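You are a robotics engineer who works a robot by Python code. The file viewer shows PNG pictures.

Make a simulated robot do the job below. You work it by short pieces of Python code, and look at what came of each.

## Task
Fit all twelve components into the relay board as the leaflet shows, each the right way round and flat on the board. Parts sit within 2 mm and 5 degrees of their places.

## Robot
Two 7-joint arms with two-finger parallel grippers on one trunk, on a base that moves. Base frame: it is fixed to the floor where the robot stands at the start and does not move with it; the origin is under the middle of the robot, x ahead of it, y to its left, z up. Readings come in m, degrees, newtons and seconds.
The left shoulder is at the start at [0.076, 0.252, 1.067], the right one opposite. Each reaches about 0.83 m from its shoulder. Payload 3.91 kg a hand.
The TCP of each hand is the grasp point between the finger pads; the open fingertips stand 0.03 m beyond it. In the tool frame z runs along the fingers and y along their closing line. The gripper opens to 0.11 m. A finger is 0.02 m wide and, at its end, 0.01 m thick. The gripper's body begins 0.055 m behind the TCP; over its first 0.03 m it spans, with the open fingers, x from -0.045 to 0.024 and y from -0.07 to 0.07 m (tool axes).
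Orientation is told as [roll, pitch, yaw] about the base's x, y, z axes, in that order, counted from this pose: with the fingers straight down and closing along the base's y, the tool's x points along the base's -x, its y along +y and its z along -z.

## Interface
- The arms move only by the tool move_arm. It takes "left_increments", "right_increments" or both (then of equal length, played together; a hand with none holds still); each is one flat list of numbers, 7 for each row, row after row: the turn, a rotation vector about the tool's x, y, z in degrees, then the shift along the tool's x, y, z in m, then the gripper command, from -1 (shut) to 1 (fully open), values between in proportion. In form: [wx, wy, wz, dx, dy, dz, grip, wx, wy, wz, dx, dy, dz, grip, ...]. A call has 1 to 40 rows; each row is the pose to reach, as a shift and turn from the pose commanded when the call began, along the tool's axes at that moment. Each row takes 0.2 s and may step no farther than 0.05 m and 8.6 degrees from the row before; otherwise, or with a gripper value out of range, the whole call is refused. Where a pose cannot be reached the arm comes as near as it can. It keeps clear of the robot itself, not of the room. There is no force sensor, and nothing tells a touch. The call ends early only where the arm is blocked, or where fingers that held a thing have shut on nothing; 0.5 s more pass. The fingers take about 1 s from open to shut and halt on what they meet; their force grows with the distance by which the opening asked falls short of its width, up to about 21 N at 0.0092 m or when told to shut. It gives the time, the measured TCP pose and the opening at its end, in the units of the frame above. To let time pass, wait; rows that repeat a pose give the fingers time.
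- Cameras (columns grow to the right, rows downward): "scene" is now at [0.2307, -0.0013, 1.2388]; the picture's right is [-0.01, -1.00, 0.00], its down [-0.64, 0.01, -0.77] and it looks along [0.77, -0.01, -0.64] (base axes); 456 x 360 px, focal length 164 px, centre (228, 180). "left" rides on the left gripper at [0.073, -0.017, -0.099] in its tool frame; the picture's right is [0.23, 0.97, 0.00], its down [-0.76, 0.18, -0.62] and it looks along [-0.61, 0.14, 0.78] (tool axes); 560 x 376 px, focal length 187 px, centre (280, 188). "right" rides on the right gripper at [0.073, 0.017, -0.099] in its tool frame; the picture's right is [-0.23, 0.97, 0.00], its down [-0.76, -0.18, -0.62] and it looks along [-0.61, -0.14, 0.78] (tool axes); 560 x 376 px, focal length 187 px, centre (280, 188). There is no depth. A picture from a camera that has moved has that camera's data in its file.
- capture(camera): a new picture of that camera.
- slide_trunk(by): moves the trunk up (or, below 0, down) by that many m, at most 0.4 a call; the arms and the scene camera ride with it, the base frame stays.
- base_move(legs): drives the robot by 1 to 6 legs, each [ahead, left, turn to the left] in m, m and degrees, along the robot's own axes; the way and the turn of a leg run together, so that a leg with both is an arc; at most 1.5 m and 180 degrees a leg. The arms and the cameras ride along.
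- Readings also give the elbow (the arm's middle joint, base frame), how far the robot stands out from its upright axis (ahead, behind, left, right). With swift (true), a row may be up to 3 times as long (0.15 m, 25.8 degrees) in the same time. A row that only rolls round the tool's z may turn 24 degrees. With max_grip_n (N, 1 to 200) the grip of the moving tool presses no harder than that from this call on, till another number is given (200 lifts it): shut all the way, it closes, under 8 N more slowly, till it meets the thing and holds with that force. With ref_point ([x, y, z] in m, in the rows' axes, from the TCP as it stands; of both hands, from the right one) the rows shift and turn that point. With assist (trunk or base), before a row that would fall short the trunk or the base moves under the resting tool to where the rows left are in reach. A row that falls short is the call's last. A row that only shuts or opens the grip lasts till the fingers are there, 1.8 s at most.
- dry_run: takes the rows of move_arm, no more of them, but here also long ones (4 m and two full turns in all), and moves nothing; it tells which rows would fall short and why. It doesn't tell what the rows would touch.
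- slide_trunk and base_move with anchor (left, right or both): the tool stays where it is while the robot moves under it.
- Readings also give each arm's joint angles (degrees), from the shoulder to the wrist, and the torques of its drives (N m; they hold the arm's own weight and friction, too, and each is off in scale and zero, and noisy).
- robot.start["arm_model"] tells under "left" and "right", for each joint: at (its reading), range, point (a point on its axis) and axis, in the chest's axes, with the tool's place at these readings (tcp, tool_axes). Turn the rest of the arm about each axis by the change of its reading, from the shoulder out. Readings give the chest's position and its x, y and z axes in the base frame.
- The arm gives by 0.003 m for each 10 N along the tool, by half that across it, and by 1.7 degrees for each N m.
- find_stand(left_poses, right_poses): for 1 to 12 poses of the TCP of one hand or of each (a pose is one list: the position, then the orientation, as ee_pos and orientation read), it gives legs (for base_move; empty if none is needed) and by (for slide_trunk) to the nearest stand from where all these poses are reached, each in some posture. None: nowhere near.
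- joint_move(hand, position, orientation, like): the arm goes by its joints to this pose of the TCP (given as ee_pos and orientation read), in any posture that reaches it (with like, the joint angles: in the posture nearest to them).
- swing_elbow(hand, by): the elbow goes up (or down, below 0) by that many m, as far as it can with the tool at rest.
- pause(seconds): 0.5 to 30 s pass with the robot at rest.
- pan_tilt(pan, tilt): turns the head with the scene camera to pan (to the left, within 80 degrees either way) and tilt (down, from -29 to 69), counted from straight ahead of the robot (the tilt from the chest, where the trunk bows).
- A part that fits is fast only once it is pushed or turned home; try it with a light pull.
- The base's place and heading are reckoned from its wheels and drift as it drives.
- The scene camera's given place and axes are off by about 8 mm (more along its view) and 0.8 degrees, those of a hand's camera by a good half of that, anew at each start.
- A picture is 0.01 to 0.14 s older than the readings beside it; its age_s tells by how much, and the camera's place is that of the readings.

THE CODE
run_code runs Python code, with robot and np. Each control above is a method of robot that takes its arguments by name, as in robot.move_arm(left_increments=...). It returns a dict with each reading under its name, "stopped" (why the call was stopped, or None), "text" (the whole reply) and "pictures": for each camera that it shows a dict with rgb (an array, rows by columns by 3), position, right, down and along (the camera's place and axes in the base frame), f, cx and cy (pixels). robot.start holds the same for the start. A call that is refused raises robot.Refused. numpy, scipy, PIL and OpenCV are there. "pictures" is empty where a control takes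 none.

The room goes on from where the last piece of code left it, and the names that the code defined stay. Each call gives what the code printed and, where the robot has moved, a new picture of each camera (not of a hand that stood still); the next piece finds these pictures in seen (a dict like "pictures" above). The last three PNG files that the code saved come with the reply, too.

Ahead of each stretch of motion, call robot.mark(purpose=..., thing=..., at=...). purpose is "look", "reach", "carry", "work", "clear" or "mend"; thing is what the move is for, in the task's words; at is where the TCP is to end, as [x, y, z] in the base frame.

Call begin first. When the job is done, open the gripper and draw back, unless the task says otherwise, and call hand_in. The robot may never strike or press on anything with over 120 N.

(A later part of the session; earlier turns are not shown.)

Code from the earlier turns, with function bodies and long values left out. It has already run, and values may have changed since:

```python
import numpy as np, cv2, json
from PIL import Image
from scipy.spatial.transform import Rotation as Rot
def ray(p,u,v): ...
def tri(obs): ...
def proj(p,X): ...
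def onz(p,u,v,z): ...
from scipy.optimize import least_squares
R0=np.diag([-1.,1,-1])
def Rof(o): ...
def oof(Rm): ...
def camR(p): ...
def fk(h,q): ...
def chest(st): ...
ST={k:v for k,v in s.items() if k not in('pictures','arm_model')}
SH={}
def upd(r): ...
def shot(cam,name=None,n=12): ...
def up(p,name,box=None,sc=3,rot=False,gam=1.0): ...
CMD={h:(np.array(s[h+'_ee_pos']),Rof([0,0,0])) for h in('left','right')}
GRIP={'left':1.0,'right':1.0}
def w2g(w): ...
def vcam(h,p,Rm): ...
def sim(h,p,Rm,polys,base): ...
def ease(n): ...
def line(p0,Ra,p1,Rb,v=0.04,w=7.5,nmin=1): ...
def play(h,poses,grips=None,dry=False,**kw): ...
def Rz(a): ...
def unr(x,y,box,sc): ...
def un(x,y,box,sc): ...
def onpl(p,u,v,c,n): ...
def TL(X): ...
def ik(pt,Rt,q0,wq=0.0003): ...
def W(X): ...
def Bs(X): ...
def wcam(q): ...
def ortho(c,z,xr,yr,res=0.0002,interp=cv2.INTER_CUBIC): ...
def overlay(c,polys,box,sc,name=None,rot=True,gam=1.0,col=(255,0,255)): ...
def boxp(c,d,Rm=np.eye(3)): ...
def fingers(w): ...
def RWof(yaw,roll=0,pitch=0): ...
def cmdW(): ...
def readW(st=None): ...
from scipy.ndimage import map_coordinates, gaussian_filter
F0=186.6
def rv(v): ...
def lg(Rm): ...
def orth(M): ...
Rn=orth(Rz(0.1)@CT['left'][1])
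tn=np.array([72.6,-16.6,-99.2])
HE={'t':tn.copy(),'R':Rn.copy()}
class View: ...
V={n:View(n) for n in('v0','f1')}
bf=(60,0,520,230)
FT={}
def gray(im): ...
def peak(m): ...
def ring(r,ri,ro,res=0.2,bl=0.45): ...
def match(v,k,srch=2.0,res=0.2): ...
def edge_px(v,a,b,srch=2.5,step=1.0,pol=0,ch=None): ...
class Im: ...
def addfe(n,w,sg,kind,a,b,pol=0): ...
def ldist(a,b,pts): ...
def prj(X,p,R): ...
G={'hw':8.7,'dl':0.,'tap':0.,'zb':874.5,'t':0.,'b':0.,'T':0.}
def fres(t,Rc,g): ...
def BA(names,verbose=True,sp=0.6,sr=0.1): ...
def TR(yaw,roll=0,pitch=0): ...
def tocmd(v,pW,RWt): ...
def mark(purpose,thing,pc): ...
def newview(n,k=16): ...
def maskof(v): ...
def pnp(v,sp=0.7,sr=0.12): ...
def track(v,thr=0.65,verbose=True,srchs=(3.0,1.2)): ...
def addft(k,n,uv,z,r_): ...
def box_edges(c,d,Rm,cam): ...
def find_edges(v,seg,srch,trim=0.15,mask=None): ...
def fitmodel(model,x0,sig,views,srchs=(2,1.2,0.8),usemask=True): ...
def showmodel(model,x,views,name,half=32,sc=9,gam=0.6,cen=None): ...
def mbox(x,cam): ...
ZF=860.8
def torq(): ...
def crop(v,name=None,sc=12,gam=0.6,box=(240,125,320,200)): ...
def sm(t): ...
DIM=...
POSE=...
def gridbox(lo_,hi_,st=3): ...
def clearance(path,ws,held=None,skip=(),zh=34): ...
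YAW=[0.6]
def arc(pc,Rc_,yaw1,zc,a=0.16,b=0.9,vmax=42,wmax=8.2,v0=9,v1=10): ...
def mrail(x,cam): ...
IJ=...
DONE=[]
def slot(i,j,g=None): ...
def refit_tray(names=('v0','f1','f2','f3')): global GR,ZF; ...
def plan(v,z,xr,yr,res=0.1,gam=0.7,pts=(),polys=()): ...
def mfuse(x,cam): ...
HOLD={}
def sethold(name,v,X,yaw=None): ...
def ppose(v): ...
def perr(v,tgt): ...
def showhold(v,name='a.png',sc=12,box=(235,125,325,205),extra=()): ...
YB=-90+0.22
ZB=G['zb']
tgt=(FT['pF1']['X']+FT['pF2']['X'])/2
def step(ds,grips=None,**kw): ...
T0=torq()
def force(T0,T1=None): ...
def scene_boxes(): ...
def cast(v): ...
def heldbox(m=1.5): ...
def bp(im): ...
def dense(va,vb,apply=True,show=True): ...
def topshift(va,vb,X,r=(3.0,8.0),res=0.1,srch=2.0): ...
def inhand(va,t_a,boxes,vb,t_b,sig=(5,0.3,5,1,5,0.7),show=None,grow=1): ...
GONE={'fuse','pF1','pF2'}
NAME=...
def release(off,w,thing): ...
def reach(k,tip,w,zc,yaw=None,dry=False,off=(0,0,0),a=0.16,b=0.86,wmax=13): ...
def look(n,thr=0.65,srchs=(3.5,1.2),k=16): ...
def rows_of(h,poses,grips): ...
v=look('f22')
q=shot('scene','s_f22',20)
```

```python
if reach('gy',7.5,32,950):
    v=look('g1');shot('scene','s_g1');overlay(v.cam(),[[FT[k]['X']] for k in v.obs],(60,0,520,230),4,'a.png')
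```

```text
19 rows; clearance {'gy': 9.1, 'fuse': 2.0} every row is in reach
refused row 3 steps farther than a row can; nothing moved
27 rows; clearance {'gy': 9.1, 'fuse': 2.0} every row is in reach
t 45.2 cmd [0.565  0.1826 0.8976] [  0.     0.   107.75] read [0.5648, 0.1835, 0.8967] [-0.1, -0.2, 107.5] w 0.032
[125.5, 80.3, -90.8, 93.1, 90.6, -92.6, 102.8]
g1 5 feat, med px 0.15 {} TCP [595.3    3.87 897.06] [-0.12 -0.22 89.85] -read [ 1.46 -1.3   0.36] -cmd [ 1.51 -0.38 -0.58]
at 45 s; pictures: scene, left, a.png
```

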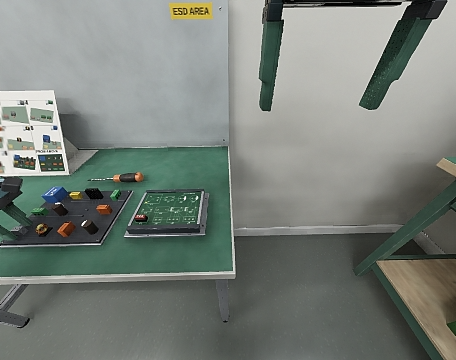

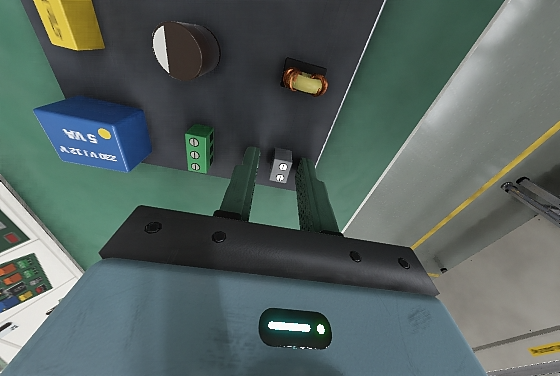

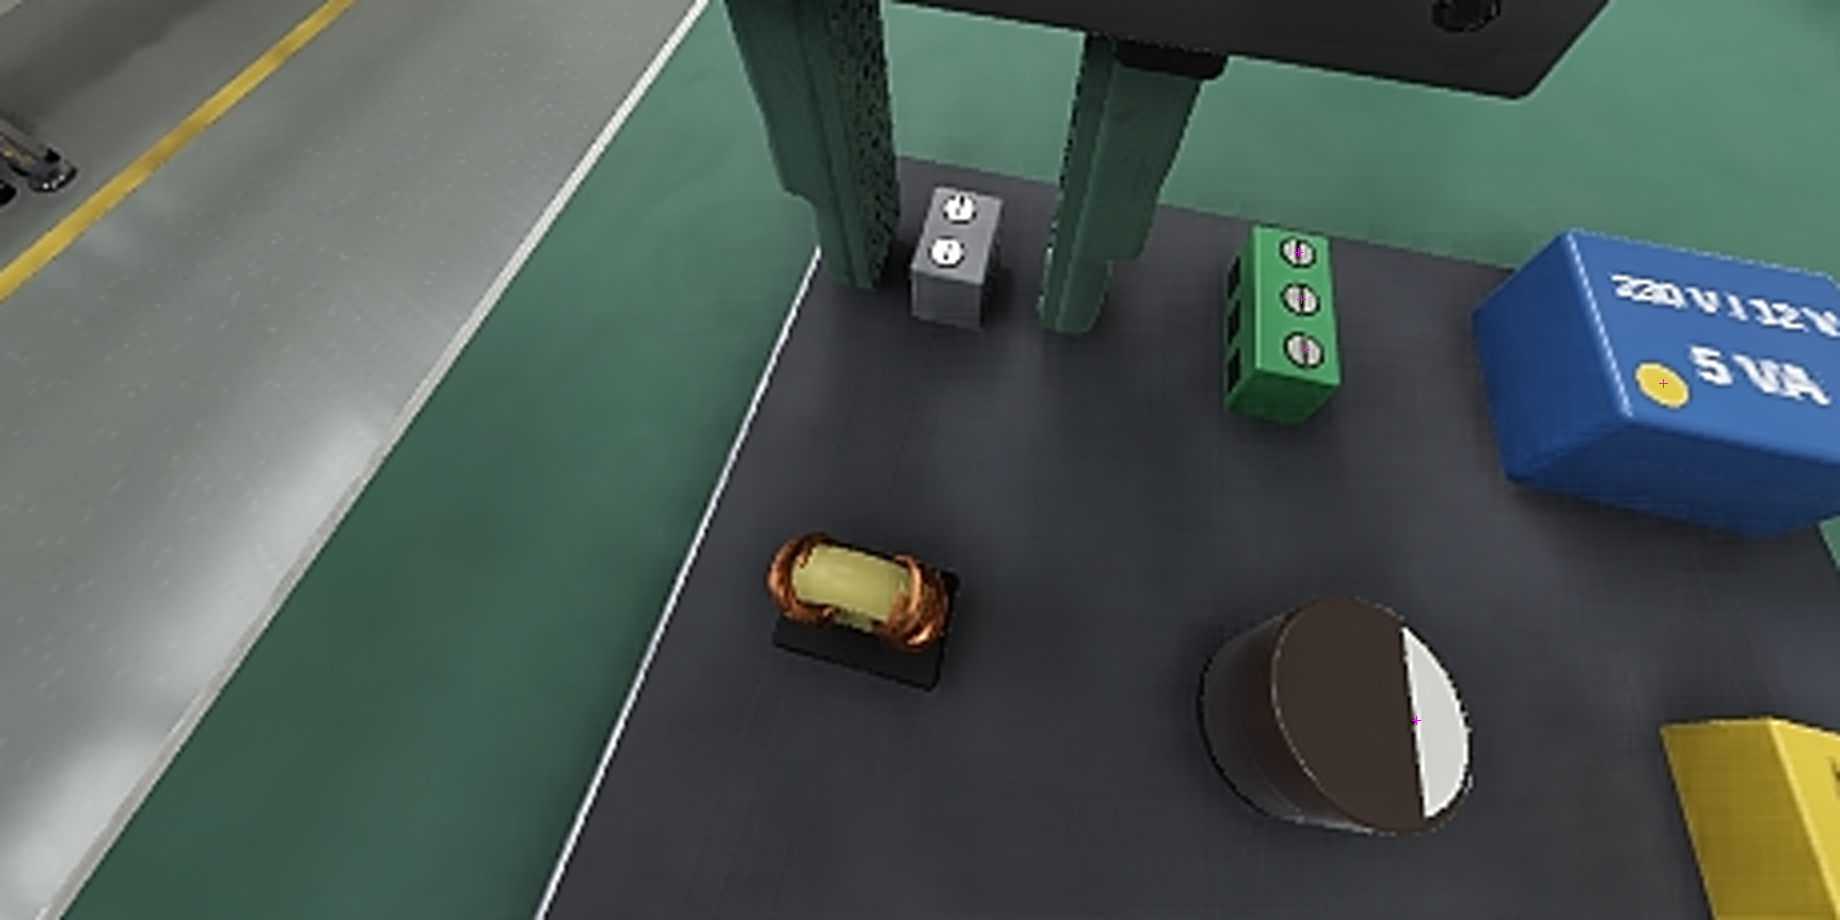

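```python
tn2=np.mean([v.tR.T@(v.gp-v.tp) for v in V.values()],0);rn2=np.mean([lg(v.tR.T@v.gR@Rn.T) for v in V.values()],0);Rn2=rv(rn2)@Rn
print(tn2,np.std([v.tR.T@(v.gp-v.tp) for v in V.values()],0),rn2,np.std([lg(v.tR.T@v.gR@Rn.T) for v in V.values()],0))
def prior(v):
    Rg=v.gR@Rn2.T;Rm=rv(0.5*lg(Rg@v.tR.T))@v.tR;return 0.5*(v.tp+v.gp-Rm@tn2),Rm
def onboard(k): return k[0]=='p' or k=='ydot' or k.startswith('b_')
BC=np.array([657.,-365,0])
def bmove(X,bo): return (np.asarray(X)-BC)@Rz(bo[2]).T+BC+[bo[0],bo[1],0]
SCR={'gy1','gy2','ga1','ga2','ga3','gb1','gb2','gb3'}
def screwT(r,res=0.2):
    n=int(round(r/res));g=np.arange(-n,n+1)*res;d=np.hypot(*np.meshgrid(g,g))
    return gaussian_filter(np.where(d<2.75,190.,np.where(d<3.4,30.,120.)),2).astype(np.float32)
def match(v,k,srch=2.0,res=0.2):
    f=FT[k];X=f['X'];r_=f['r']
    if onboard(k): X=bmove(X,v.bo)
    uv=v.pr(X+np.array([[r_,r_,0],[r_,-r_,0],[-r_,r_,0],[-r_,-r_,0]]))
    if ((X-v.p)@v.R)[2]<20 or uv.min()<1 or uv[:,0].max()>559 or uv[:,1].max()>370: return None
    I=v.patch(X,r_+srch,res)
    if k[0]=='p': T=ring(r_,1.1,2.15);I=gray(I)
    elif k in SCR or f.get('screw'): T=screwT(r_);I=gray(I)
    else:
        vr=V[f['ref']];T=vr.patch(vr.onz(f['uv'],X[2]),r_,res);T=gaussian_filter(T,(2,2,0));I=gaussian_filter(I,(2,2,0))
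    m=cv2.matchTemplate(I,T,cv2.TM_CCOEFF_NORMED);i,j,sc=peak(m);c=(m.shape[0]-1)/2
    d=np.array([-(i-c)*res,-(j-c)*res,0]);return v.pr(X+d),sc,d
for k in SCR: FT[k]['r']=4.2
View.bo=np.zeros(3);View.free=True;View.eobs={}
# fixed edges: axis, offset across, height, extent, side on which it is brighter, needs camera on the dark side
LM={'tF':dict(ax=1,c=563.6,z=860.,s=(-205,28),br=-1,g='t'),'tB':dict(ax=1,c=749.3,z=860.,s=(-205,28),br=1,g='t'),'tL':dict(ax=0,c=35.2,z=860.,s=(572,741),br=1,g='t'),'tR':dict(ax=0,c=-213.2,z=860.,s=(572,741),br=-1,g='t'),
    'rB':dict(ax=1,c=729.2,z=878.7,s=(-450,-282),br=1,g='b'),'rF':dict(ax=1,c=585.,z=878.7,s=(-450,-282),br=-1,g='b'),'sL':dict(ax=0,c=-285.,z=878.7,s=(602,712),br=1,g='b',side=1)}
def lseg(l,cz=None,yaw=None):
    c,z=(l['c'],l['z']) if cz is None else cz;m=np.mean(l['s']);yaw=G[l['g']] if yaw is None else yaw;a=np.radians(yaw)
    o,d=(np.array([m,c,z]),np.array([np.cos(a),np.sin(a),0])) if l['ax']==0 else (np.array([c,m,z]),np.array([-np.sin(a),np.cos(a),0]))
    return np.array([o+d*(l['s'][0]-m),o+d*(l['s'][1]-m)])
def lres(p,R_,sg,pts):
    n=np.cross(sg[0]-p,sg[1]-p)@R_;n=n/np.hypot(n[0],n[1]);return (pts-[280,188])@n[:2]+F0*n[2]
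def find_lines(v,m,srch=2.0):
    v.eobs={};m=cv2.dilate(m,np.ones((7,7),np.uint8))
    for P_ in getattr(v,'occ2',[]):
        if ((P_-v.p)@v.R)[:,2].min()>10: cv2.fillConvexPoly(m,cv2.convexHull(v.pr(P_).round().astype(np.int32)),1)
    for k,l in LM.items():
        if np.sign(v.p[1-l['ax']]-l['c'])!=l.get('side',-l['br']): continue
        sg=lseg(l);X=sg[0]+np.linspace(0,1,260)[:,None]*(sg[1]-sg[0]);X=X[((X-v.p)@v.R)[:,2]>30];uv=v.pr(X)
        ok=(uv.min(1)>5)&(uv[:,0]<554)&(uv[:,1]<370) if len(X) else np.zeros(0,bool);X,uv=X[ok],uv[ok];ok=m[uv[:,1].astype(int),uv[:,0].astype(int)]==0;X,uv=X[ok],uv[ok]
        if len(X)<20: continue
        t=uv[-1]-uv[0];Ln=np.linalg.norm(t);t/=Ln;nn=np.array([-t[1],t[0]]);nn*=np.sign((v.pr(X[0]+np.eye(3)[1-l['ax']]*l['br'])-uv[0])@nn)
        oo=np.arange(-srch-1.5,srch+1.51,.1);g=gaussian_filter(gray(v.samp(uv[:,None]+oo[None,:,None]*nn)),(1,4),order=(0,1))[:,15:-15]*10;oo=oo[15:-15]
        j=g.argmax(1);ok=(j>0)&(j<len(oo)-1)&(g.max(1)>8)
        if ok.sum()<20 or ok.mean()<.5: continue
        ss=((uv-uv[0])@t)[ok];o=oo[j][ok];w=np.ones(len(o))
        for it in range(6): cf=np.polyfit(ss,o,1,w=w);e=o-np.polyval(cf,ss);w=1/(1+(e/.4)**2)
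        ii=np.abs(e)<.6
        if ii.mean()<.6 or np.ptp(ss[ii])<20: continue
        v.eobs[k]=np.array([uv[0]+t*s_+nn*np.polyval(cf,s_) for s_ in np.percentile(ss[ii],[15,85])])
def rob(e,c=2.5): return e/(1+(e/c)**2)**.3
def vres(v,p,R_,bo,t,Rc,X,onb,uv,segs,g):
    Rt=R_@Rc.T;tp=p-Rt@t;pp,pR=v.pri
    X=np.where(onb[:,None],bmove(X,bo),X);l=[]
    for gg,ax,A_,B_ in v.lobs:
        d=Rz(g[gg])[:,ax]@R_;m=(A_+B_)/2;dv=d[:2]*F0-(m-[280,188])*d[2];l.append(ldist(m,m+dv,A_)/0.2)
    return [np.r_[(tp-pp)/0.55,lg(Rt@pR.T)/0.08,(tp[2]-v.cp[2]-0.1)/(0.5 if v.free else 100),bo/([.01,.01,.005] if getattr(v,'fixb',False) else [.5,.5,.2])],
            rob(((prj(X,p,R_)-uv)/0.2).ravel()),rob(np.concatenate([lres(p,R_,segs[k],P_)/0.2 for k,P_ in v.eobs.items()]+[np.array(l)]))]
def pnp(v):
    v.pri=prior(v);ks=list(v.obs);X=np.array([FT[k]['X'] for k in ks]).reshape(-1,3);uv=np.array([v.obs[k] for k in ks]).reshape(-1,2);onb=np.array([onboard(k) for k in ks],bool);segs={k:lseg(LM[k]) for k in v.eobs}
    o=least_squares(lambda x:np.concatenate(vres(v,v.p+x[:3],rv(x[3:6])@v.R,v.bo+x[6:],HE['t'],HE['R'],X,onb,uv,segs,G)),np.zeros(9))
    v.p=v.p+o.x[:3];v.R=rv(o.x[3:6])@v.R;v.bo=v.bo+o.x[6:]
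    e=dict(zip(ks,np.linalg.norm(v.pr(np.where(onb[:,None],bmove(X,v.bo),X))-uv,axis=1)));e.update({k:np.abs(lres(v.p,v.R,segs[k],P_)).max() for k,P_ in v.eobs.items()});return e
def track(v,thr=0.65,verbose=True,srchs=(3.0,1.2)):
    for sr_ in srchs:
        m=maskof(v);v.obs={}
        for k,f in FT.items():
            if k in getattr(v,'gone',()) or ((f['X']-v.p)@v.R)[2]<20 or SH[v.name]['st']['time']<f.get('since',0): continue
            uv=v.pr(f['X']+f['r']*0.8*np.array([[1,0,0],[-1,0,0],[0,1,0],[0,-1,0],[0,0,0]])).astype(int)
            if uv.min()<0 or uv[:,0].max()>559 or uv[:,1].max()>375 or m[uv[:,1],uv[:,0]].any(): continue
            o=match(v,k,sr_)
            if o and o[1]>(0.4 if k in SCR or f.get('screw') else thr): v.obs[k]=o[0]
        find_lines(v,m,max(1.3,sr_*0.8));e=pnp(v)
    if verbose:
        p,R_=v.tcp();print(v.name,len(v.obs),'feat',list(v.eobs),'med px',np.round(np.median(list(e.values())),2),{k:round(float(x),1) for k,x in e.items() if x>0.6},'TCP',p.round(2),oof(R_).round(2),'-read',(p-v.pri[0]).round(2),'-cmd',(p-v.cp).round(2),'board',v.bo.round(2))
def BA(names,verbose=True):
    vs=[V[n] for n in names];ks=[k for k in FT if sum(k in v.obs for v in vs)>=(1 if onboard(k) else 2)];gk=list(G);lk=list(LM);ki={k:i for i,k in enumerate(ks)}
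    n1=6+len(gk);ng=n1+2*len(lk);nv=9*len(vs);X0=np.array([FT[k]['X'] for k in ks]);onb=np.array([onboard(k) for k in ks]);L0=np.array([[LM[k]['c'],LM[k]['z']] for k in lk])
    idx=[np.array([ki[k] for k in v.obs if k in ki],int) for v in vs];ob=[np.array([v.obs[k] for k in v.obs if k in ki]).reshape(-1,2) for v in vs]
    for v in vs: v.pri=prior(v)
    def unp(x):
        g={k:G[k]+x[6+i] for i,k in enumerate(gk)};xv=x[ng:ng+nv].reshape(-1,9)
        return HE['t']+x[:3],rv(x[3:6])@HE['R'],g,[(v.p+y[:3],rv(y[3:6])@v.R,v.bo+y[6:]) for y,v in zip(xv,vs)],X0+x[ng+nv:].reshape(-1,3),L0+x[n1:ng].reshape(-1,2)
    def res(x,parts=False):
        t,Rc,g,ps,X,Ls=unp(x);segs={k:lseg(LM[k],Ls[i],g[LM[k]['g']]) for i,k in enumerate(lk)}
        o=[np.r_[(t-tn)/4,lg(Rc@Rn.T)/0.45,g['dl']/0.3,g['tap']/2,g['T']/5,fres(t,Rc,g),x[n1:ng]/3,np.diff(Ls[:4,1])/0.3,np.diff(Ls[4:7,1])/0.3],(X[onb,2]-g['zb'])/0.05]
        for v,(p,R_,bo),ii,uv in zip(vs,ps,idx,ob): o+=vres(v,p,R_,bo,t,Rc,X[ii],onb[ii],uv,segs,g)
        return o if parts else np.concatenate(o)
    x=np.zeros(ng+nv+3*len(ks));o=res(x,True);Sp=np.zeros((sum(map(len,o)),len(x)),bool);Sp[:,:ng]=1;r0=len(o[0])
    for j,i in enumerate(np.where(onb)[0]): Sp[r0+j,ng+nv+3*i+2]=1
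    r0+=len(o[1])
    for i in range(len(vs)):
        n_=sum(map(len,o[2+3*i:5+3*i]));Sp[r0:r0+n_,ng+9*i:ng+9*i+9]=1
        for j,k in enumerate(idx[i]): Sp[r0+10+2*j:r0+12+2*j,ng+nv+3*k:ng+nv+3*k+3]=1
        r0+=n_
    from scipy.optimize._numdiff import approx_derivative,group_columns
    from scipy.sparse import csc_matrix
    Sp=csc_matrix(Sp);gc=group_columns(Sp)
    for it in range(12):
        J=approx_derivative(res,x,method='2-point',abs_step=1e-5,sparsity=(Sp,gc));e=res(x);Hs=(J.T@J).toarray()+1e-4*np.eye(len(x));dx=-np.linalg.solve(Hs,J.T@e);a=1
        while (res(x+a*dx)**2).sum()>(e**2).sum() and a>1e-3:a/=2
        x=x+a*dx
        if np.abs(a*dx).max()<1e-2:break
    sd=np.sqrt(np.diag(np.linalg.inv(Hs)));o=res(x,True);t,Rc,g,ps,X,Ls=unp(x);HE.update(t=t,R=Rc);G.update(g)
    for v,y in zip(vs,ps): v.p,v.R,v.bo=y
    for k in ks: FT[k]['X']=X[ki[k]]
    for i,k in enumerate(lk): LM[k].update(c=Ls[i,0],z=Ls[i,1])
    if verbose:
        print('HE t',t.round(2),sd[:3].round(2),'rot',lg(Rc@Rn.T).round(3));print({k:round(float(g[k]),2) for k in gk},{k:Ls[i].round(1).tolist() for i,k in enumerate(lk)})
        for i,v in list(enumerate(vs))[-(99 if verbose is True else verbose):]: print(v.name,len(idx[i]),'px',(0.2*np.sqrt((o[3+3*i]**2).mean())).round(2),'lines',(0.2*np.sqrt((o[4+3*i]**2).mean())).round(2),'tcp-read',(o[2+3*i][:3]*.55).round(2),(o[2+3*i][3:6]*.08).round(2),'tcp-cmd',(v.tcp()[0]-v.cp).round(2),'board',v.bo.round(2))
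def boxof(k,pose=None):
    c,yw=pose or POSE[k];return np.concatenate(boxp(c+[0,0,DIM[k][2]/2],np.array(DIM[k],float)+2,Rz(yw))[:2])
KEY=['v0','f1','f2','f3','f4','f5','g1']
for n in KEY: V[n].fixb=True;V[n].occ2=[boxof(k) for k in POSE if k!='fuse']
for n in V:
    if not V[n].lobs: V[n].lobs=[]
V['f3'].free=False;V['v0'].free=False
for k,a,z,r_ in(('ca1',(1410,645),896,3.4),('ca2',(1430,800),896,3.4),('bdot',(1662,385),892,4.5),('bl5',(1712,368),892,4.5),('bl2',(1650,290),892,5)): addft(k,'g1',unr(*a,bf,4),z,r_)
FT.pop('ca')
for it in range(2):
    for n in KEY: track(V[n],verbose=False,srchs=(2.0,))
    BA(KEY,verbose=bool(it))
refit_tray(('v0','f1','f2','f3','g1'));ZB=G['zb']
for k in sorted(SCR): print(k,(FT[k]['X']-slot(*IJ[k[:2]])).round(2),[np.round(np.linalg.norm(V[n].pr(FT[k]['X'])-V[n].obs[k]),1).item() if k in V[n].obs else '-' for n in KEY])
```

```text
[ 73.8471 -15.9392 -98.6848] [1.0706 0.773  0.8476] [-0.0655 -0.0494 -0.0534] [0.0583 0.0687 0.0799]
HE t [  78.54  -17.01 -101.62] [0.23 0.19 0.33] rot [ 0.014 -0.426 -0.267]
{'hw': 9.79, 'dl': 0.38, 'tap': -0.26, 'zb': 877.43, 't': 0.08, 'b': 0.04, 'T': 0.11} {'tF': [563.1, 860.3], 'tB': [749.1, 860.4], 'tL': [35.2, 860.5], 'tR': [-212.6, 860.6], 'rB': [728.5, 879.3], 'rF': [584.6, 879.5], 'sL': [-283.7, 879.7]}
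v0 47 px 0.08 lines 0.09 tcp-read [-0.23  0.35  0.1 ] [-0.01 -0.03  0.03] tcp-cmd [0.47 0.28 0.11] board [0. 0. 0.]
f1 39 px 0.05 lines 0.07 tcp-read [-0.81 -0.25  0.28] [-0.02  0.01  0.05] tcp-cmd [0.29 0.2  0.75] board [-0.  0.  0.]
f2 21 px 0.07 lines 0.15 tcp-read [-0.85 -0.25 -0.55] [ 0.   -0.03 -0.04] tcp-cmd [-0.02  0.22 -0.05] board [ 0.  0. -0.]
f3 20 px 0.11 lines 0.06 tcp-read [-0.39  0.58  0.74] [ 0.03  0.01 -0.05] tcp-cmd [-0.54  0.49  0.7 ] board [ 0. -0. -0.]
f4 15 px 0.09 lines 0.05 tcp-read [ 0.41  0.06 -0.48] [ 0.02 -0.   -0.02] tcp-cmd [-1.26  1.25  0.3 ] board [-0.  0. -0.]
f5 13 px 0.11 lines 0.06 tcp-read [ 1.07  0.68 -0.43] [0.01 0.01 0.04] tcp-cmd [-0.78  0.89  0.25] board [-0. -0.  0.]
g1 10 px 0.06 lines 0.07 tcp-read [ 0.82 -1.16  0.37] [-0.03  0.02 -0.09] tcp-cmd [ 1.47  0.39 -0.81] board [0. 0. 0.]
grid [656.1427 -88.7086  62.1649   0.0866] ZF 860.6994558327265
ob [ 656.23 -181.66  860.82   89.78   28.23   12.94   24.11] off in part axes [0.3  0.05 0.12]
ga [656.06   4.45 860.88 -90.28  30.33  13.53  18.05] off in part axes [0.09 0.06 0.18]
bl [718.42   4.75 860.36  -0.1   40.68  34.05  30.73] off in part axes [ 0.25  0.12 -0.34]
oa [ 593.54 -119.9   859.67 -180.07   28.18   12.79   25.71] off in part axes [ 0.49  0.02 -1.03]
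gy [593.85   4.11 860.81  90.56  20.03  13.63  18.48] off in part axes [-0.34 -0.01  0.11]
gb [ 718.66 -181.84  860.5    -0.04   30.53   13.7    18.05] off in part axes [ 0.21  0.02 -0.2 ]
ga1 [ 0.98  9.97 19.01] [0.3, 0.0, 0.0, 0.0, '-', '-', 0.1]
ga2 [ 1.03 -0.14 18.9 ] [0.2, 0.0, 0.1, 0.1, '-', '-', 0.1]
ga3 [  1.04 -10.28  18.91] ['-', 0.0, 0.0, 0.1, '-', '-', 0.1]
gb1 [11.31  1.87 17.14] [0.8, '-', '-', '-', '-', '-', '-']
gb2 [ 0.17  0.87 18.54] [0.1, 0.1, '-', '-', '-', '-', '-']
gb3 [-10.12   1.08  18.73] [0.1, 0.1, 0.0, 0.0, '-', '-', '-']
gy1 [-0.94  4.97 18.9 ] [0.1, 0.1, '-', '-', '-', '-', 0.1]
gy2 [-1.   -5.31 19.24] [0.1, 0.1, '-', '-', '-', '-', 0.1]
at 45 s; pictures: none, as the robot has not moved
```

```python
def grasp(k,v,X,w,thr=0.5,**kw):
    p,R_=v.tcp();e=np.asarray(X)-p;e[2]=0;print('offset',e.round(2))
    if np.linalg.norm(e)<thr: e*=0
    mark('reach',NAME[k],CMD['left'][0]+Bs(e)/1000)
    return step([e,e],[w2g(w/1000),-1.0],**kw)
def origin_from(ks,yaw,off): return np.mean([FT[k]['X'] for k in ks],0)-Rz(yaw)@np.array(off)
X=origin_from(('gy1','gy2'),90,[0,1.0,18.9]);X[2]=ZF
grasp('gy',V['g1'],X,24)
GONE|={'gy1','gy2'};HOLD.update(name='gy',t=np.array([0,0,36.]));View.free=False
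v=look('g2');View.free=True;v.free=False;sethold('gy',v,X);dense(V['g1'],v);sethold('gy',v,X);print([match(v,k) for k in('gy1','gy2')]);DIM['gy']=(20.3,13.6,18.4);showhold(v)
```

```text
offset [-1.39 -0.36  0.  ]
t 45.9 cmd [0.5638 0.1818 0.8976] [  0.     0.   107.75] read [0.5648, 0.1836, 0.8964] [-0.1, -0.2, 107.5] w 0.0129
torque [ 8.35 -2.05  8.29 -0.47  0.02 -0.05 -0.14]
g2 8 feat ['tF', 'tB', 'tL'] med px 0.07 {} TCP [594.25   4.7  896.69] [-0.11 -0.19 89.92] -read [-0.16 -1.41 -0.02] -cmd [ 1.85  0.81 -0.94] board [0. 0. 0.]
hold {'name': 'gy', 't': array([ 0.5417,  0.4527, 35.9911]), 'dyaw': 0.0}
  dense g1 g2 25072 rms 0.027 TCP-cmd [ 1.82  0.74 -0.91]
hold {'name': 'gy', 't': array([ 0.4893,  0.4123, 36.0242]), 'dyaw': 0.0}
[(array([278.5078, 177.4037]), np.float32(0.7859634), array([ 0.1612, -0.0122,  0.    ])), (array([281.3494, 166.8271]), np.float32(0.77765226), array([0.3971, 0.0544, 0.    ]))]
at 46 s; pictures: scene, left, a.png
```

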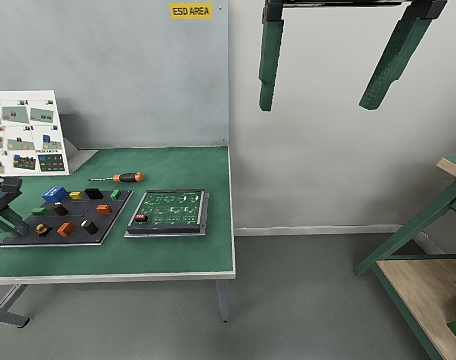

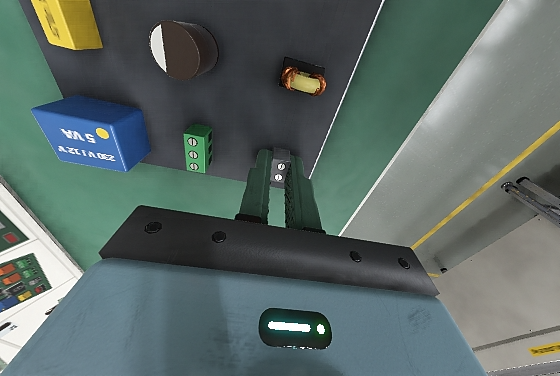

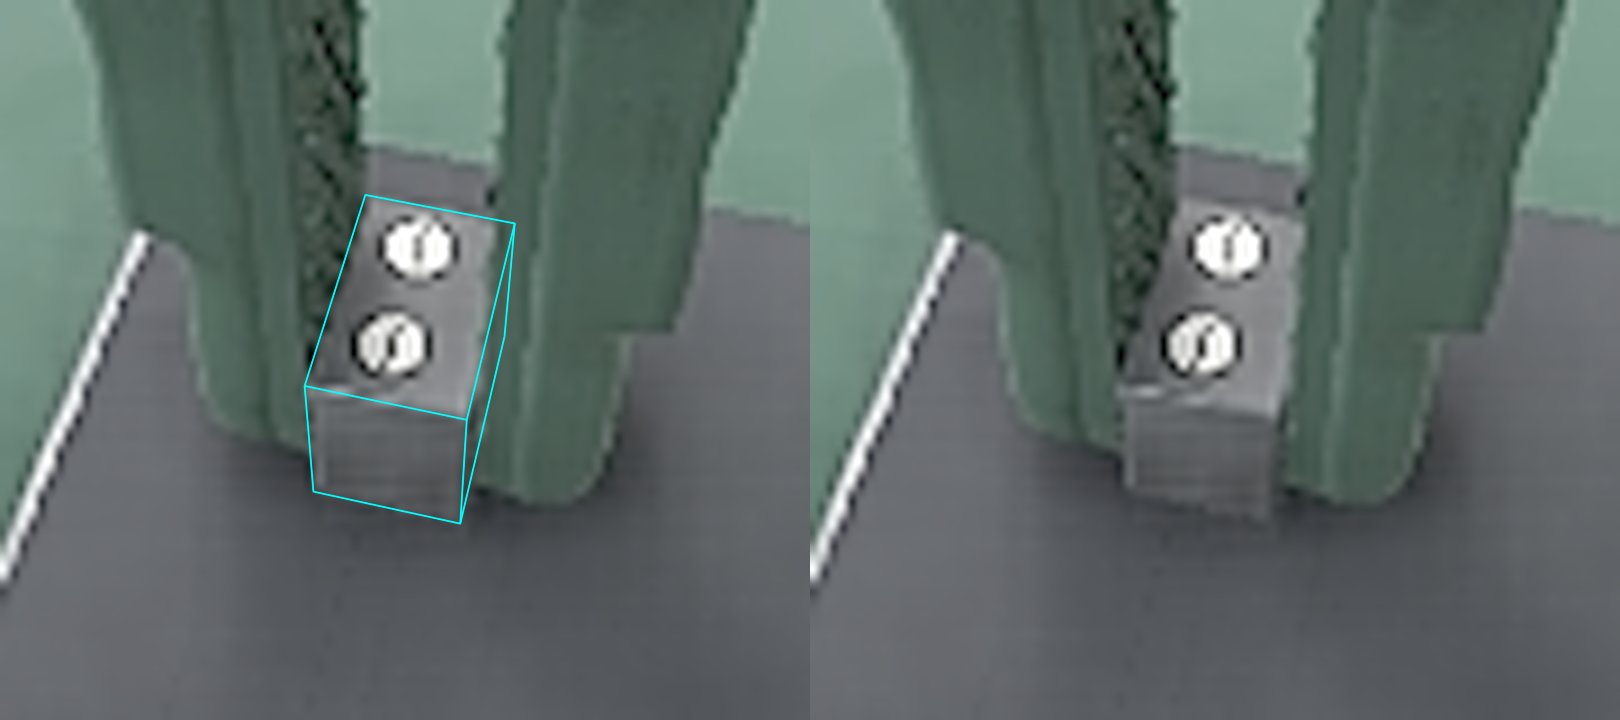

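```python
HOLD['t'][1]=0.13
def carry(tgt,h,zc,comp=(-0.6,1.0,0.2),yaw=-90.0,a=0.16,b=0.86,dry=False):
    k=HOLD['name'];pc=Bs((tgt+[0,0,h]-TR(yaw)@HOLD['t']-np.array(comp))/1000);Rc_=RWof(yaw+0.15)
    path=arc(pc,Rc_,yaw+0.15,zc,a=a,b=b,v0=2,v1=2);n=len(path)
    cl=clearance(path,[ST['left_width']*1000]*n,k,zh=HOLD['t'][2]);tx=play('left',path,dry=True)['text'];print(n,'rows; clearance',cl,tx)
    if dry or tx!='every row is in reach' or min(list(cl.values())+[99])<2.5: return False
    mark('carry',NAME[k],pc);r=play('left',path);YAW[0]=yaw;print(torq(),ST['left_joint angles']);return not r.get('stopped')
def look(n,thr=0.65,srchs=(3.0,1.2),k=16,free=True):
    v=newview(n,k);v.free=free;v.gone=set(GONE);v.lobs=[];v.occ=[boxof(k_) for k_ in DONE];v.occ2=[boxof(k_) for k_ in POSE if k_!=HOLD.get('name')]
    if HOLD.get('name'): v.held=[heldbox(0.5)]
    track(v,thr,srchs=srchs);return v
def perr(v,tgt):
    X,o=ppose(v);e=X-bmove(tgt,v.bo);print(v.name,'part - place',e.round(2),'tilt',o[:2].round(2),'yaw err',round(o[2]-YB-v.bo[2],2));return e,o
def showhold(v,name='a.png',sc=12,box=(235,125,325,205),extra=()):
    X,o=ppose(v);p,R_=v.tcp();Rp=R_@R0@Rz(HOLD['dyaw']);d=np.array(DIM[HOLD['name']],float)
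    segs=[s_ for s_,vis in box_edges(X+Rp@[0,0,d[2]/2],d,Rp,v.p) if vis]+[[bmove(f['X'],v.bo)] for k,f in FT.items() if onboard(k)]+list(extra)
    a=overlay(v.cam(),segs,box,sc*3//4,gam=.65,col=(0,255,255));b=up(v.img,None,box,sc*3//4,True,.65)
    Image.fromarray(np.hstack([a,b])).save(name)
def pm(*ks): return np.mean([FT[k]['X'] for k in ks],0)
for k in sorted(FT):
    if k[0]=='p': print(k,FT[k]['X'][:2].round(2),end='; ')
tgt=pm('pG1','pG2');YB=-90+0.1
if carry(tgt,9,962):
    T0=torq();v=look('g3');perr(v,tgt);showhold(v);overlay(v.cam(),[[bmove(FT[k]['X'],v.bo)] for k in v.obs],(100,40,460,240),4,'b.png')
```

```text
pC1 [ 690.82 -392.8 ]; pD1 [ 690.93 -428.92]; pF1 [ 613.44 -296.52]; pF2 [ 613.46 -318.48]; pG1 [ 613.52 -342.57]; pG2 [ 613.5  -352.88]; pK1 [ 652.48 -380.2 ]; pK2 [ 644.91 -380.23]; pK3 [ 652.59 -403.43]; pK4 [ 644.9  -395.76]; pL1 [ 695.69 -350.43]; pL2 [ 685.88 -350.54]; pL3 [ 695.76 -368.71]; pL4 [ 685.95 -368.83]; pT1 [ 700.82 -299.8 ]; pT2 [ 680.73 -299.85]; pT3 [ 695.87 -324.99]; pT4 [ 685.81 -324.98]; pU1 [ 648.67 -336.84]; pU2 [ 648.66 -362.4 ]; pY1 [ 648.52 -296.11]; pY2 [ 648.58 -318.63]; 28 rows; clearance {'fuse': 17.5} every row is in reach
t 52.0 cmd [ 0.6906 -0.1484  0.9223] [  0.     0.   -72.35] read [0.6892, -0.1474, 0.9218] [-0.2, 0.2, -72.6] w 0.0129
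[12.5  -0.59  8.   -0.52 -0.03 -0.01 -0.07] [125.9, 42.3, -87.3, 109.2, 94.7, -94.3, -22.8]
g3 15 feat ['rB', 'rF', 'sL'] med px 0.1 {} TCP [ 613.53 -348.31  922.01] [ -0.18   0.13 -90.17] -read [-0.02  0.01 -0.23] -cmd [-0.45  0.9  -0.25] board [-0.39 -0.44  0.03]
g3 part - place [0.44 0.44 8.55] tilt [-0.18  0.13] yaw err -0.3
at 52 s; pictures: scene, left, a.png, b.png
```

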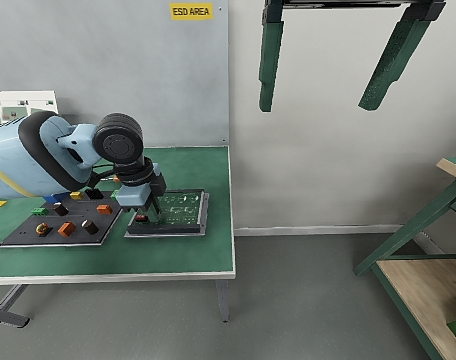

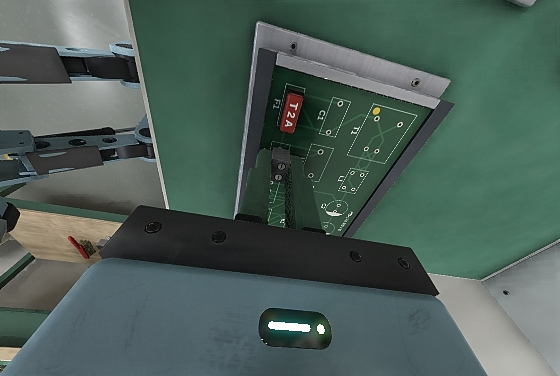

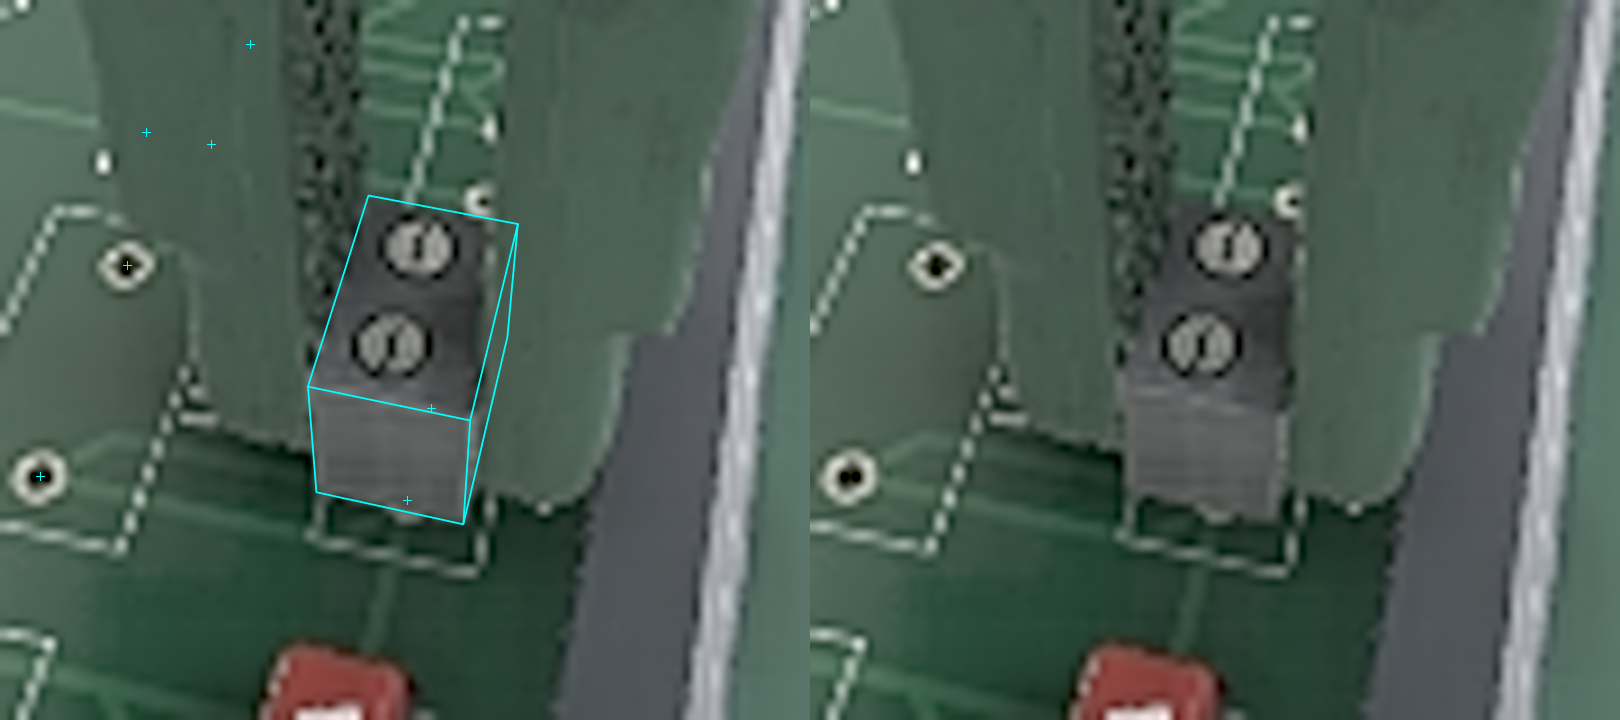

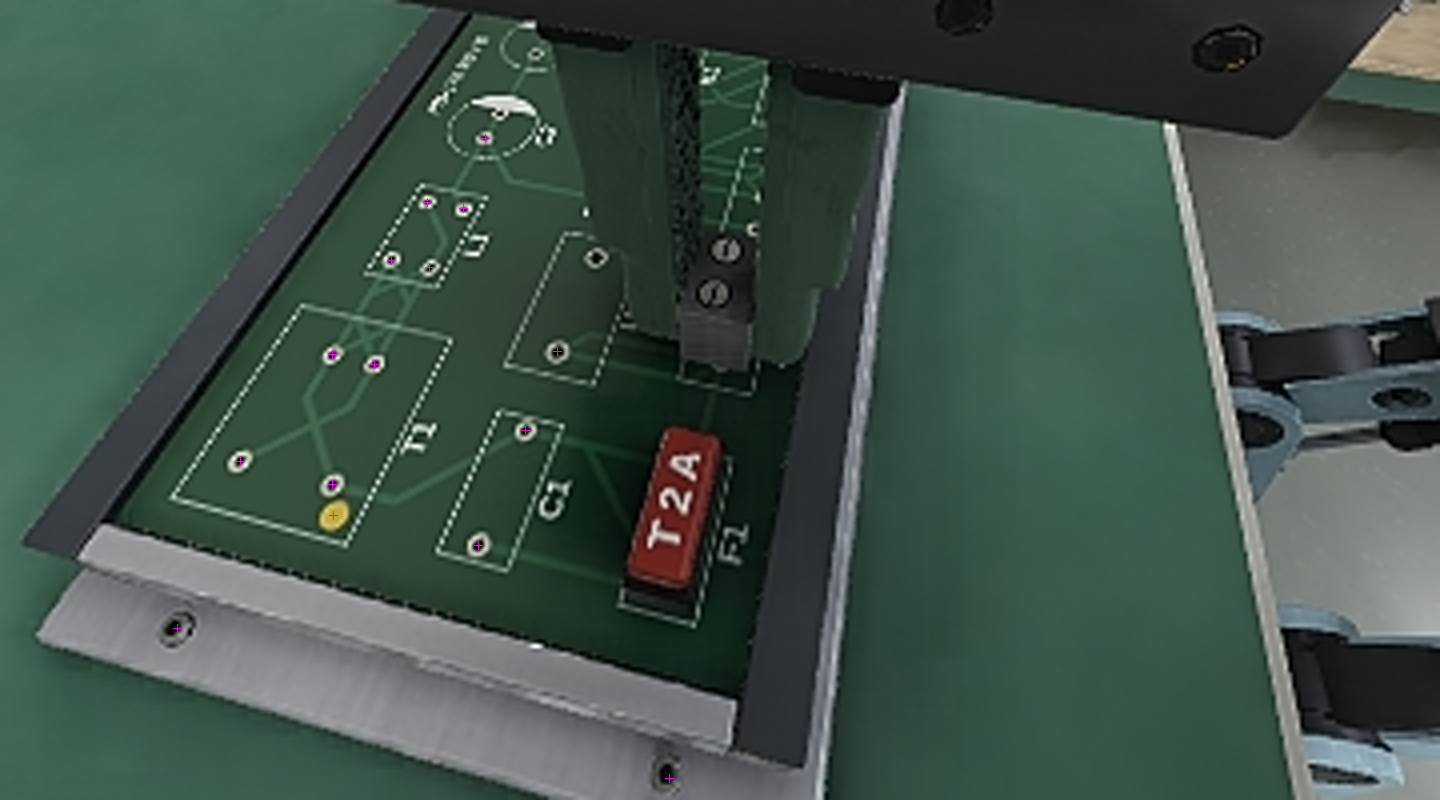

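```python
KEY+=['g3'];BA(KEY,verbose=1);ZB=G['zb'];tgt=pm('pG1','pG2');e,o=perr(V['g3'],tgt)
def bplan(v,c,hx=13,hy=20,res=0.06,gam=0.55,z=None):
    a,b=np.meshgrid(np.arange(hx,-hx,-res),np.arange(hy,-hy,-res),indexing='ij')
    im=up(v.samp(v.pr(bmove(np.stack([c[0]+a,c[1]+b,(ZB if z is None else z)+0*a],-1),v.bo))),None,sc=1,gam=gam)
    for t in range(-40,41,5):
        for s_ in range(-40,41,5): cv2.drawMarker(im,(int((hy-t)/res),int((hx-s_)/res)),(255,0,255),cv2.MARKER_CROSS,5,1)
    return im
def nudge(d,dz,thing):
    d=np.array([d[0],d[1],0.]);mark('carry',thing,CMD['left'][0]+Bs(d+[0,0,dz])/1000);return step([d*0.8+[0,0,dz*.55],d+[0,0,dz]])
nudge([-e[0]-0.25,-e[1]-0.05],5.8-e[2],NAME['gy'])
v=look('g4');perr(v,tgt)
Image.fromarray(np.hstack([bplan(V[n],tgt,res=.07) for n in('v0','g3','g4')])).save('a.png')
```

```text
HE t [  78.57  -16.98 -101.62] [0.22 0.18 0.32] rot [ 0.023 -0.436 -0.261]
{'hw': 9.79, 'dl': 0.39, 'tap': -0.27, 'zb': 877.51, 't': 0.07, 'b': 0.05, 'T': 0.11} {'tF': [563.1, 860.4], 'tB': [749.1, 860.4], 'tL': [35.1, 860.6], 'tR': [-212.6, 860.7], 'rB': [728.6, 879.4], 'rF': [584.6, 879.6], 'sL': [-283.7, 879.7]}
g3 15 px 0.05 lines 0.07 tcp-read [-0.    0.01 -0.15] [-0.03  0.02 -0.04] tcp-cmd [-0.44  0.9  -0.17] board [-0.37 -0.42  0.04]
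g3 part - place [0.44 0.41 8.54] tilt [-0.17  0.14] yaw err -0.28
t 52.9 cmd [ 0.6901 -0.1491  0.9195] [  0.     0.   -72.35] read [0.6893, -0.149, 0.9193] [-0.2, 0.2, -72.5] w 0.0129
torque [12.48 -0.49  8.17 -0.99  0.04 -0.06 -0.17]
g4 15 feat ['rB', 'rF', 'sL'] med px 0.07 {} TCP [ 612.48 -349.38  919.69] [ -0.23   0.21 -90.09] -read [0.46 0.41 0.  ] -cmd [-0.82  0.3   0.18] board [-0.3  -0.42  0.06]
g4 part - place [-0.73 -0.59  6.15] tilt [-0.23  0.21] yaw err -0.25
at 53 s; pictures: scene, a.png
```

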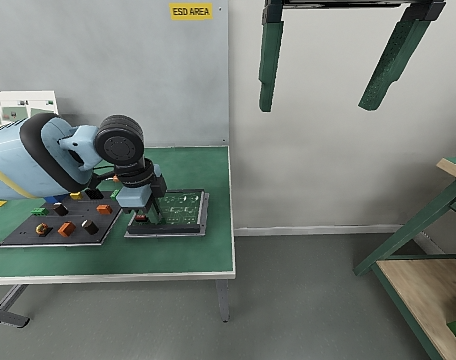

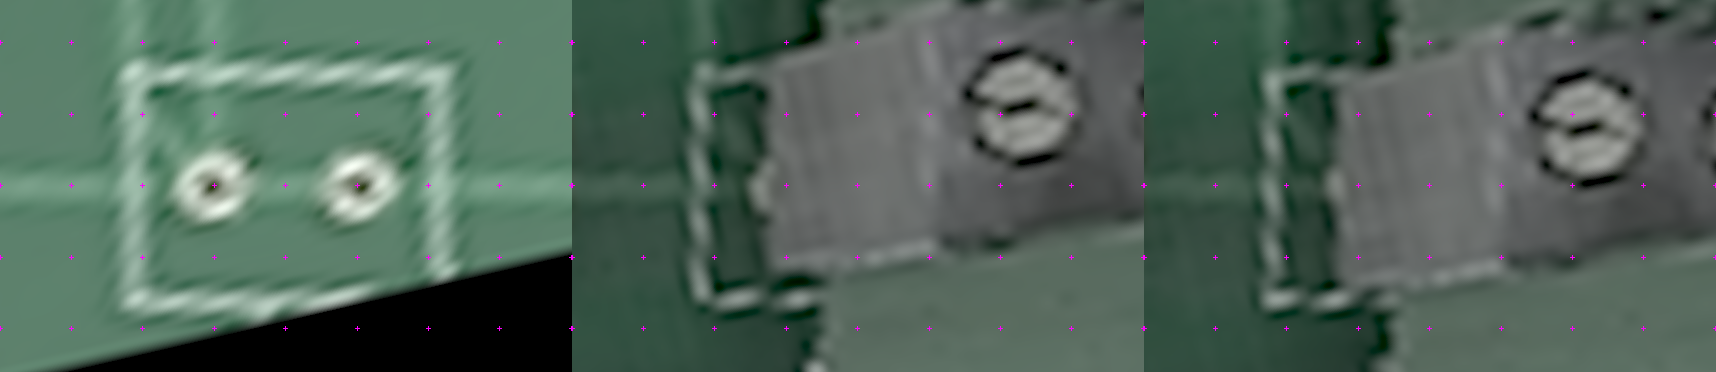

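```python
tgt=pm('pG1','pG2')+[0,0.25,0];e,o=perr(V['g4'],tgt)
def nudge(d,dz,thing,n=3):
    d=np.array([d[0],d[1],dz]);mark('carry',thing,CMD['left'][0]+Bs(d)/1000);return step([d*t for t in np.sin(np.pi/2*np.arange(1,n+1)/n)])
nudge(-e,-0.8,NAME['gy'])
v=look('g5');perr(v,tgt);
```

```text
g4 part - place [-0.73 -0.84  6.15] tilt [-0.23  0.21] yaw err -0.25
t 54.0 cmd [ 0.6905 -0.1481  0.9187] [  0.     0.   -72.35] read [0.6889, -0.147, 0.9199] [-0.2, 0.2, -72.6] w 0.0129
torque [12.75 -0.45  8.35 -0.51  0.06 -0.11 -0.06]
g5 15 feat ['rB', 'rF', 'sL'] med px 0.07 {} TCP [ 613.28 -347.76  918.84] [ -0.18   0.16 -90.11] -read [ 1.3   0.11 -0.68] -cmd [-0.74  1.08  0.13] board [-0.36 -0.38  0.03]
g5 part - place [0.16 0.68 5.3 ] tilt [-0.18  0.16] yaw err -0.24
at 54 s; pictures: scene
```

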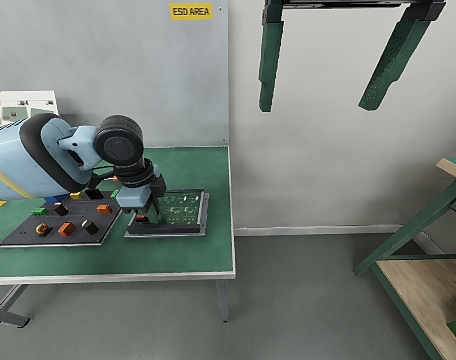

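```python
def enter(d,z0,z1,thing):
    d=np.array([d[0],d[1],0.]);mark('work',thing,CMD['left'][0]+Bs(d-[0,0,z0])/1000);n=max(2,int(np.ceil((z0-z1)/1.6)))
    return step([d+[0,0,(z1-z0)*t] for t in (np.arange(1,n+1)/n)**1.2])
enter([-0.05,-0.35],5.3,2.0,NAME['gy'])
v=look('g6',free=False);perr(v,tgt);print(force(T0));showhold(v)
```

```text
t 54.8 cmd [ 0.6906 -0.1484  0.9154] [  0.     0.   -72.35] read [0.6897, -0.1473, 0.9161] [-0.1, 0.2, -72.5] w 0.0129
torque [12.37 -0.65  8.09 -0.55 -0.03  0.02 -0.1 ]
g6 15 feat ['rB', 'rF', 'sL'] med px 0.08 {} TCP [ 613.3  -347.8   915.56] [ -0.17   0.17 -90.04] -read [ 0.38 -0.31 -0.56] -cmd [-0.66  1.39  0.15] board [-0.19 -0.04  0.07]
g6 part - place [0.03 0.34 2.03] tilt [-0.17  0.17] yaw err -0.21
[ 0.2 -0.2 -0.2]
at 55 s; pictures: scene, left, a.png
```

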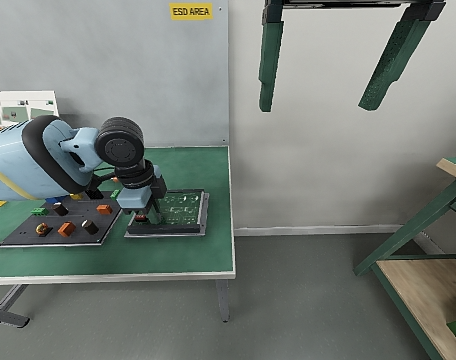

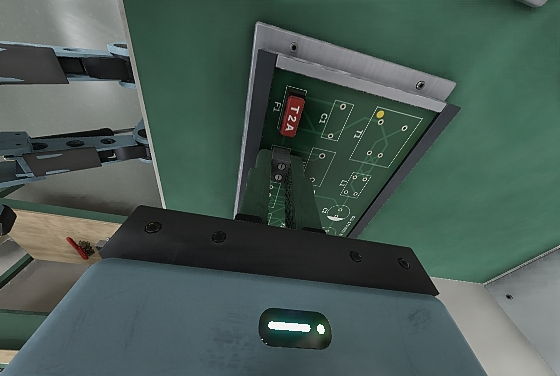

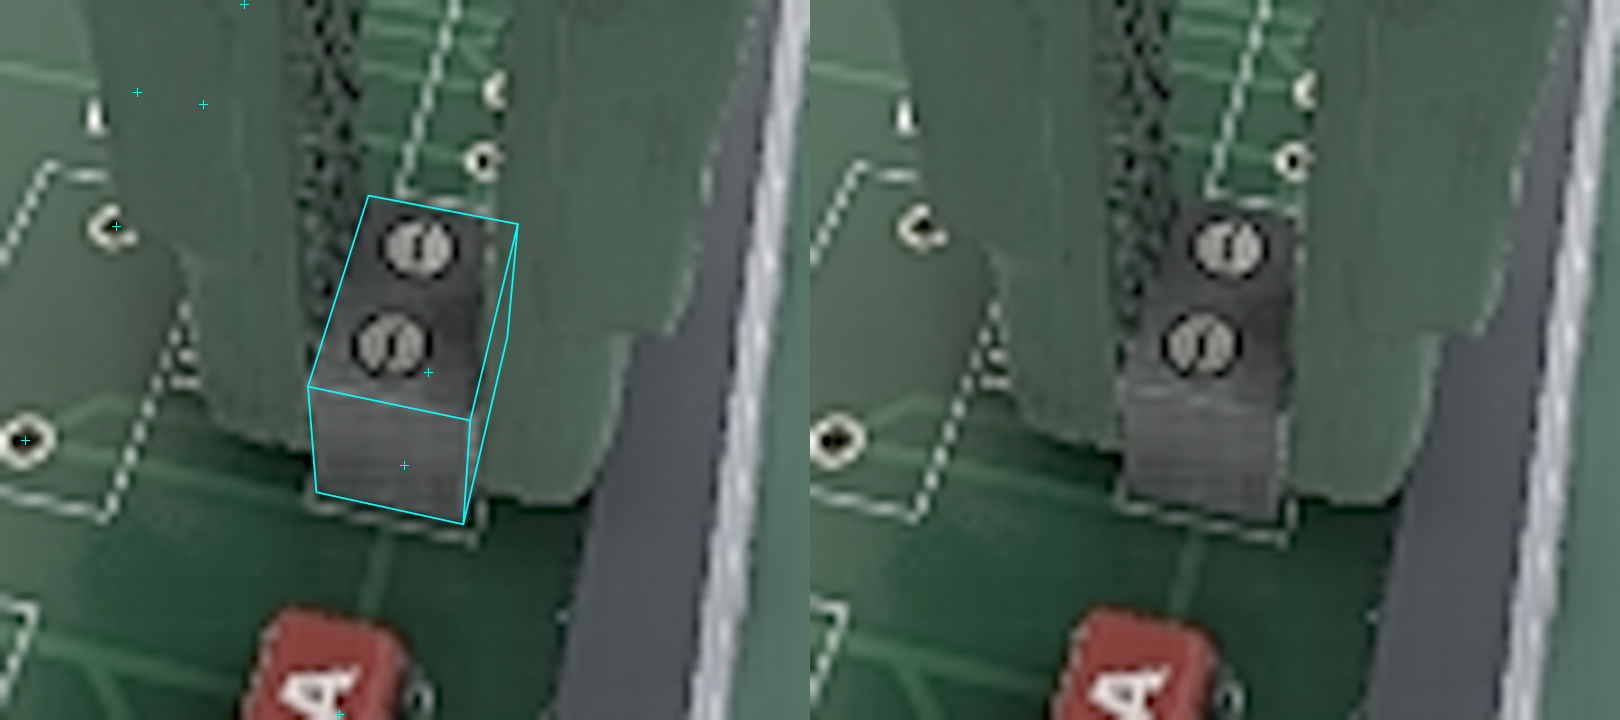

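```python
def press(z0,over=5.0):
    mark('work',NAME[HOLD['name']],CMD['left'][0]-[0,0,z0/1000]);return step([[0,0,-(z0+over)*t] for t in(.4,.75,1)])
press(2.0)
v=look('g7',free=False);perr(v,tgt);print(force(T0));showhold(v)
```

```text
t 55.6 cmd [ 0.6906 -0.1484  0.9084] [  0.     0.   -72.35] read [0.689, -0.148, 0.9143] [0.2, 0.1, -72.5] w 0.0129
torque [ 8.46 -1.33  4.49 -0.44 -0.09  0.36 -0.12]
g7 15 feat ['rB', 'rF', 'sL'] med px 0.07 {} TCP [ 613.02 -348.73  913.92] [  0.13   0.06 -90.06] -read [ 0.38 -0.23 -0.23] -cmd [-0.94  0.46  5.51] board [-0.31 -0.34  0.12]
g7 part - place [ 0.08 -0.32  0.39] tilt [0.13 0.06] yaw err -0.28
[  1.2  -1.7 -10.8]
at 56 s; pictures: scene, a.png
```

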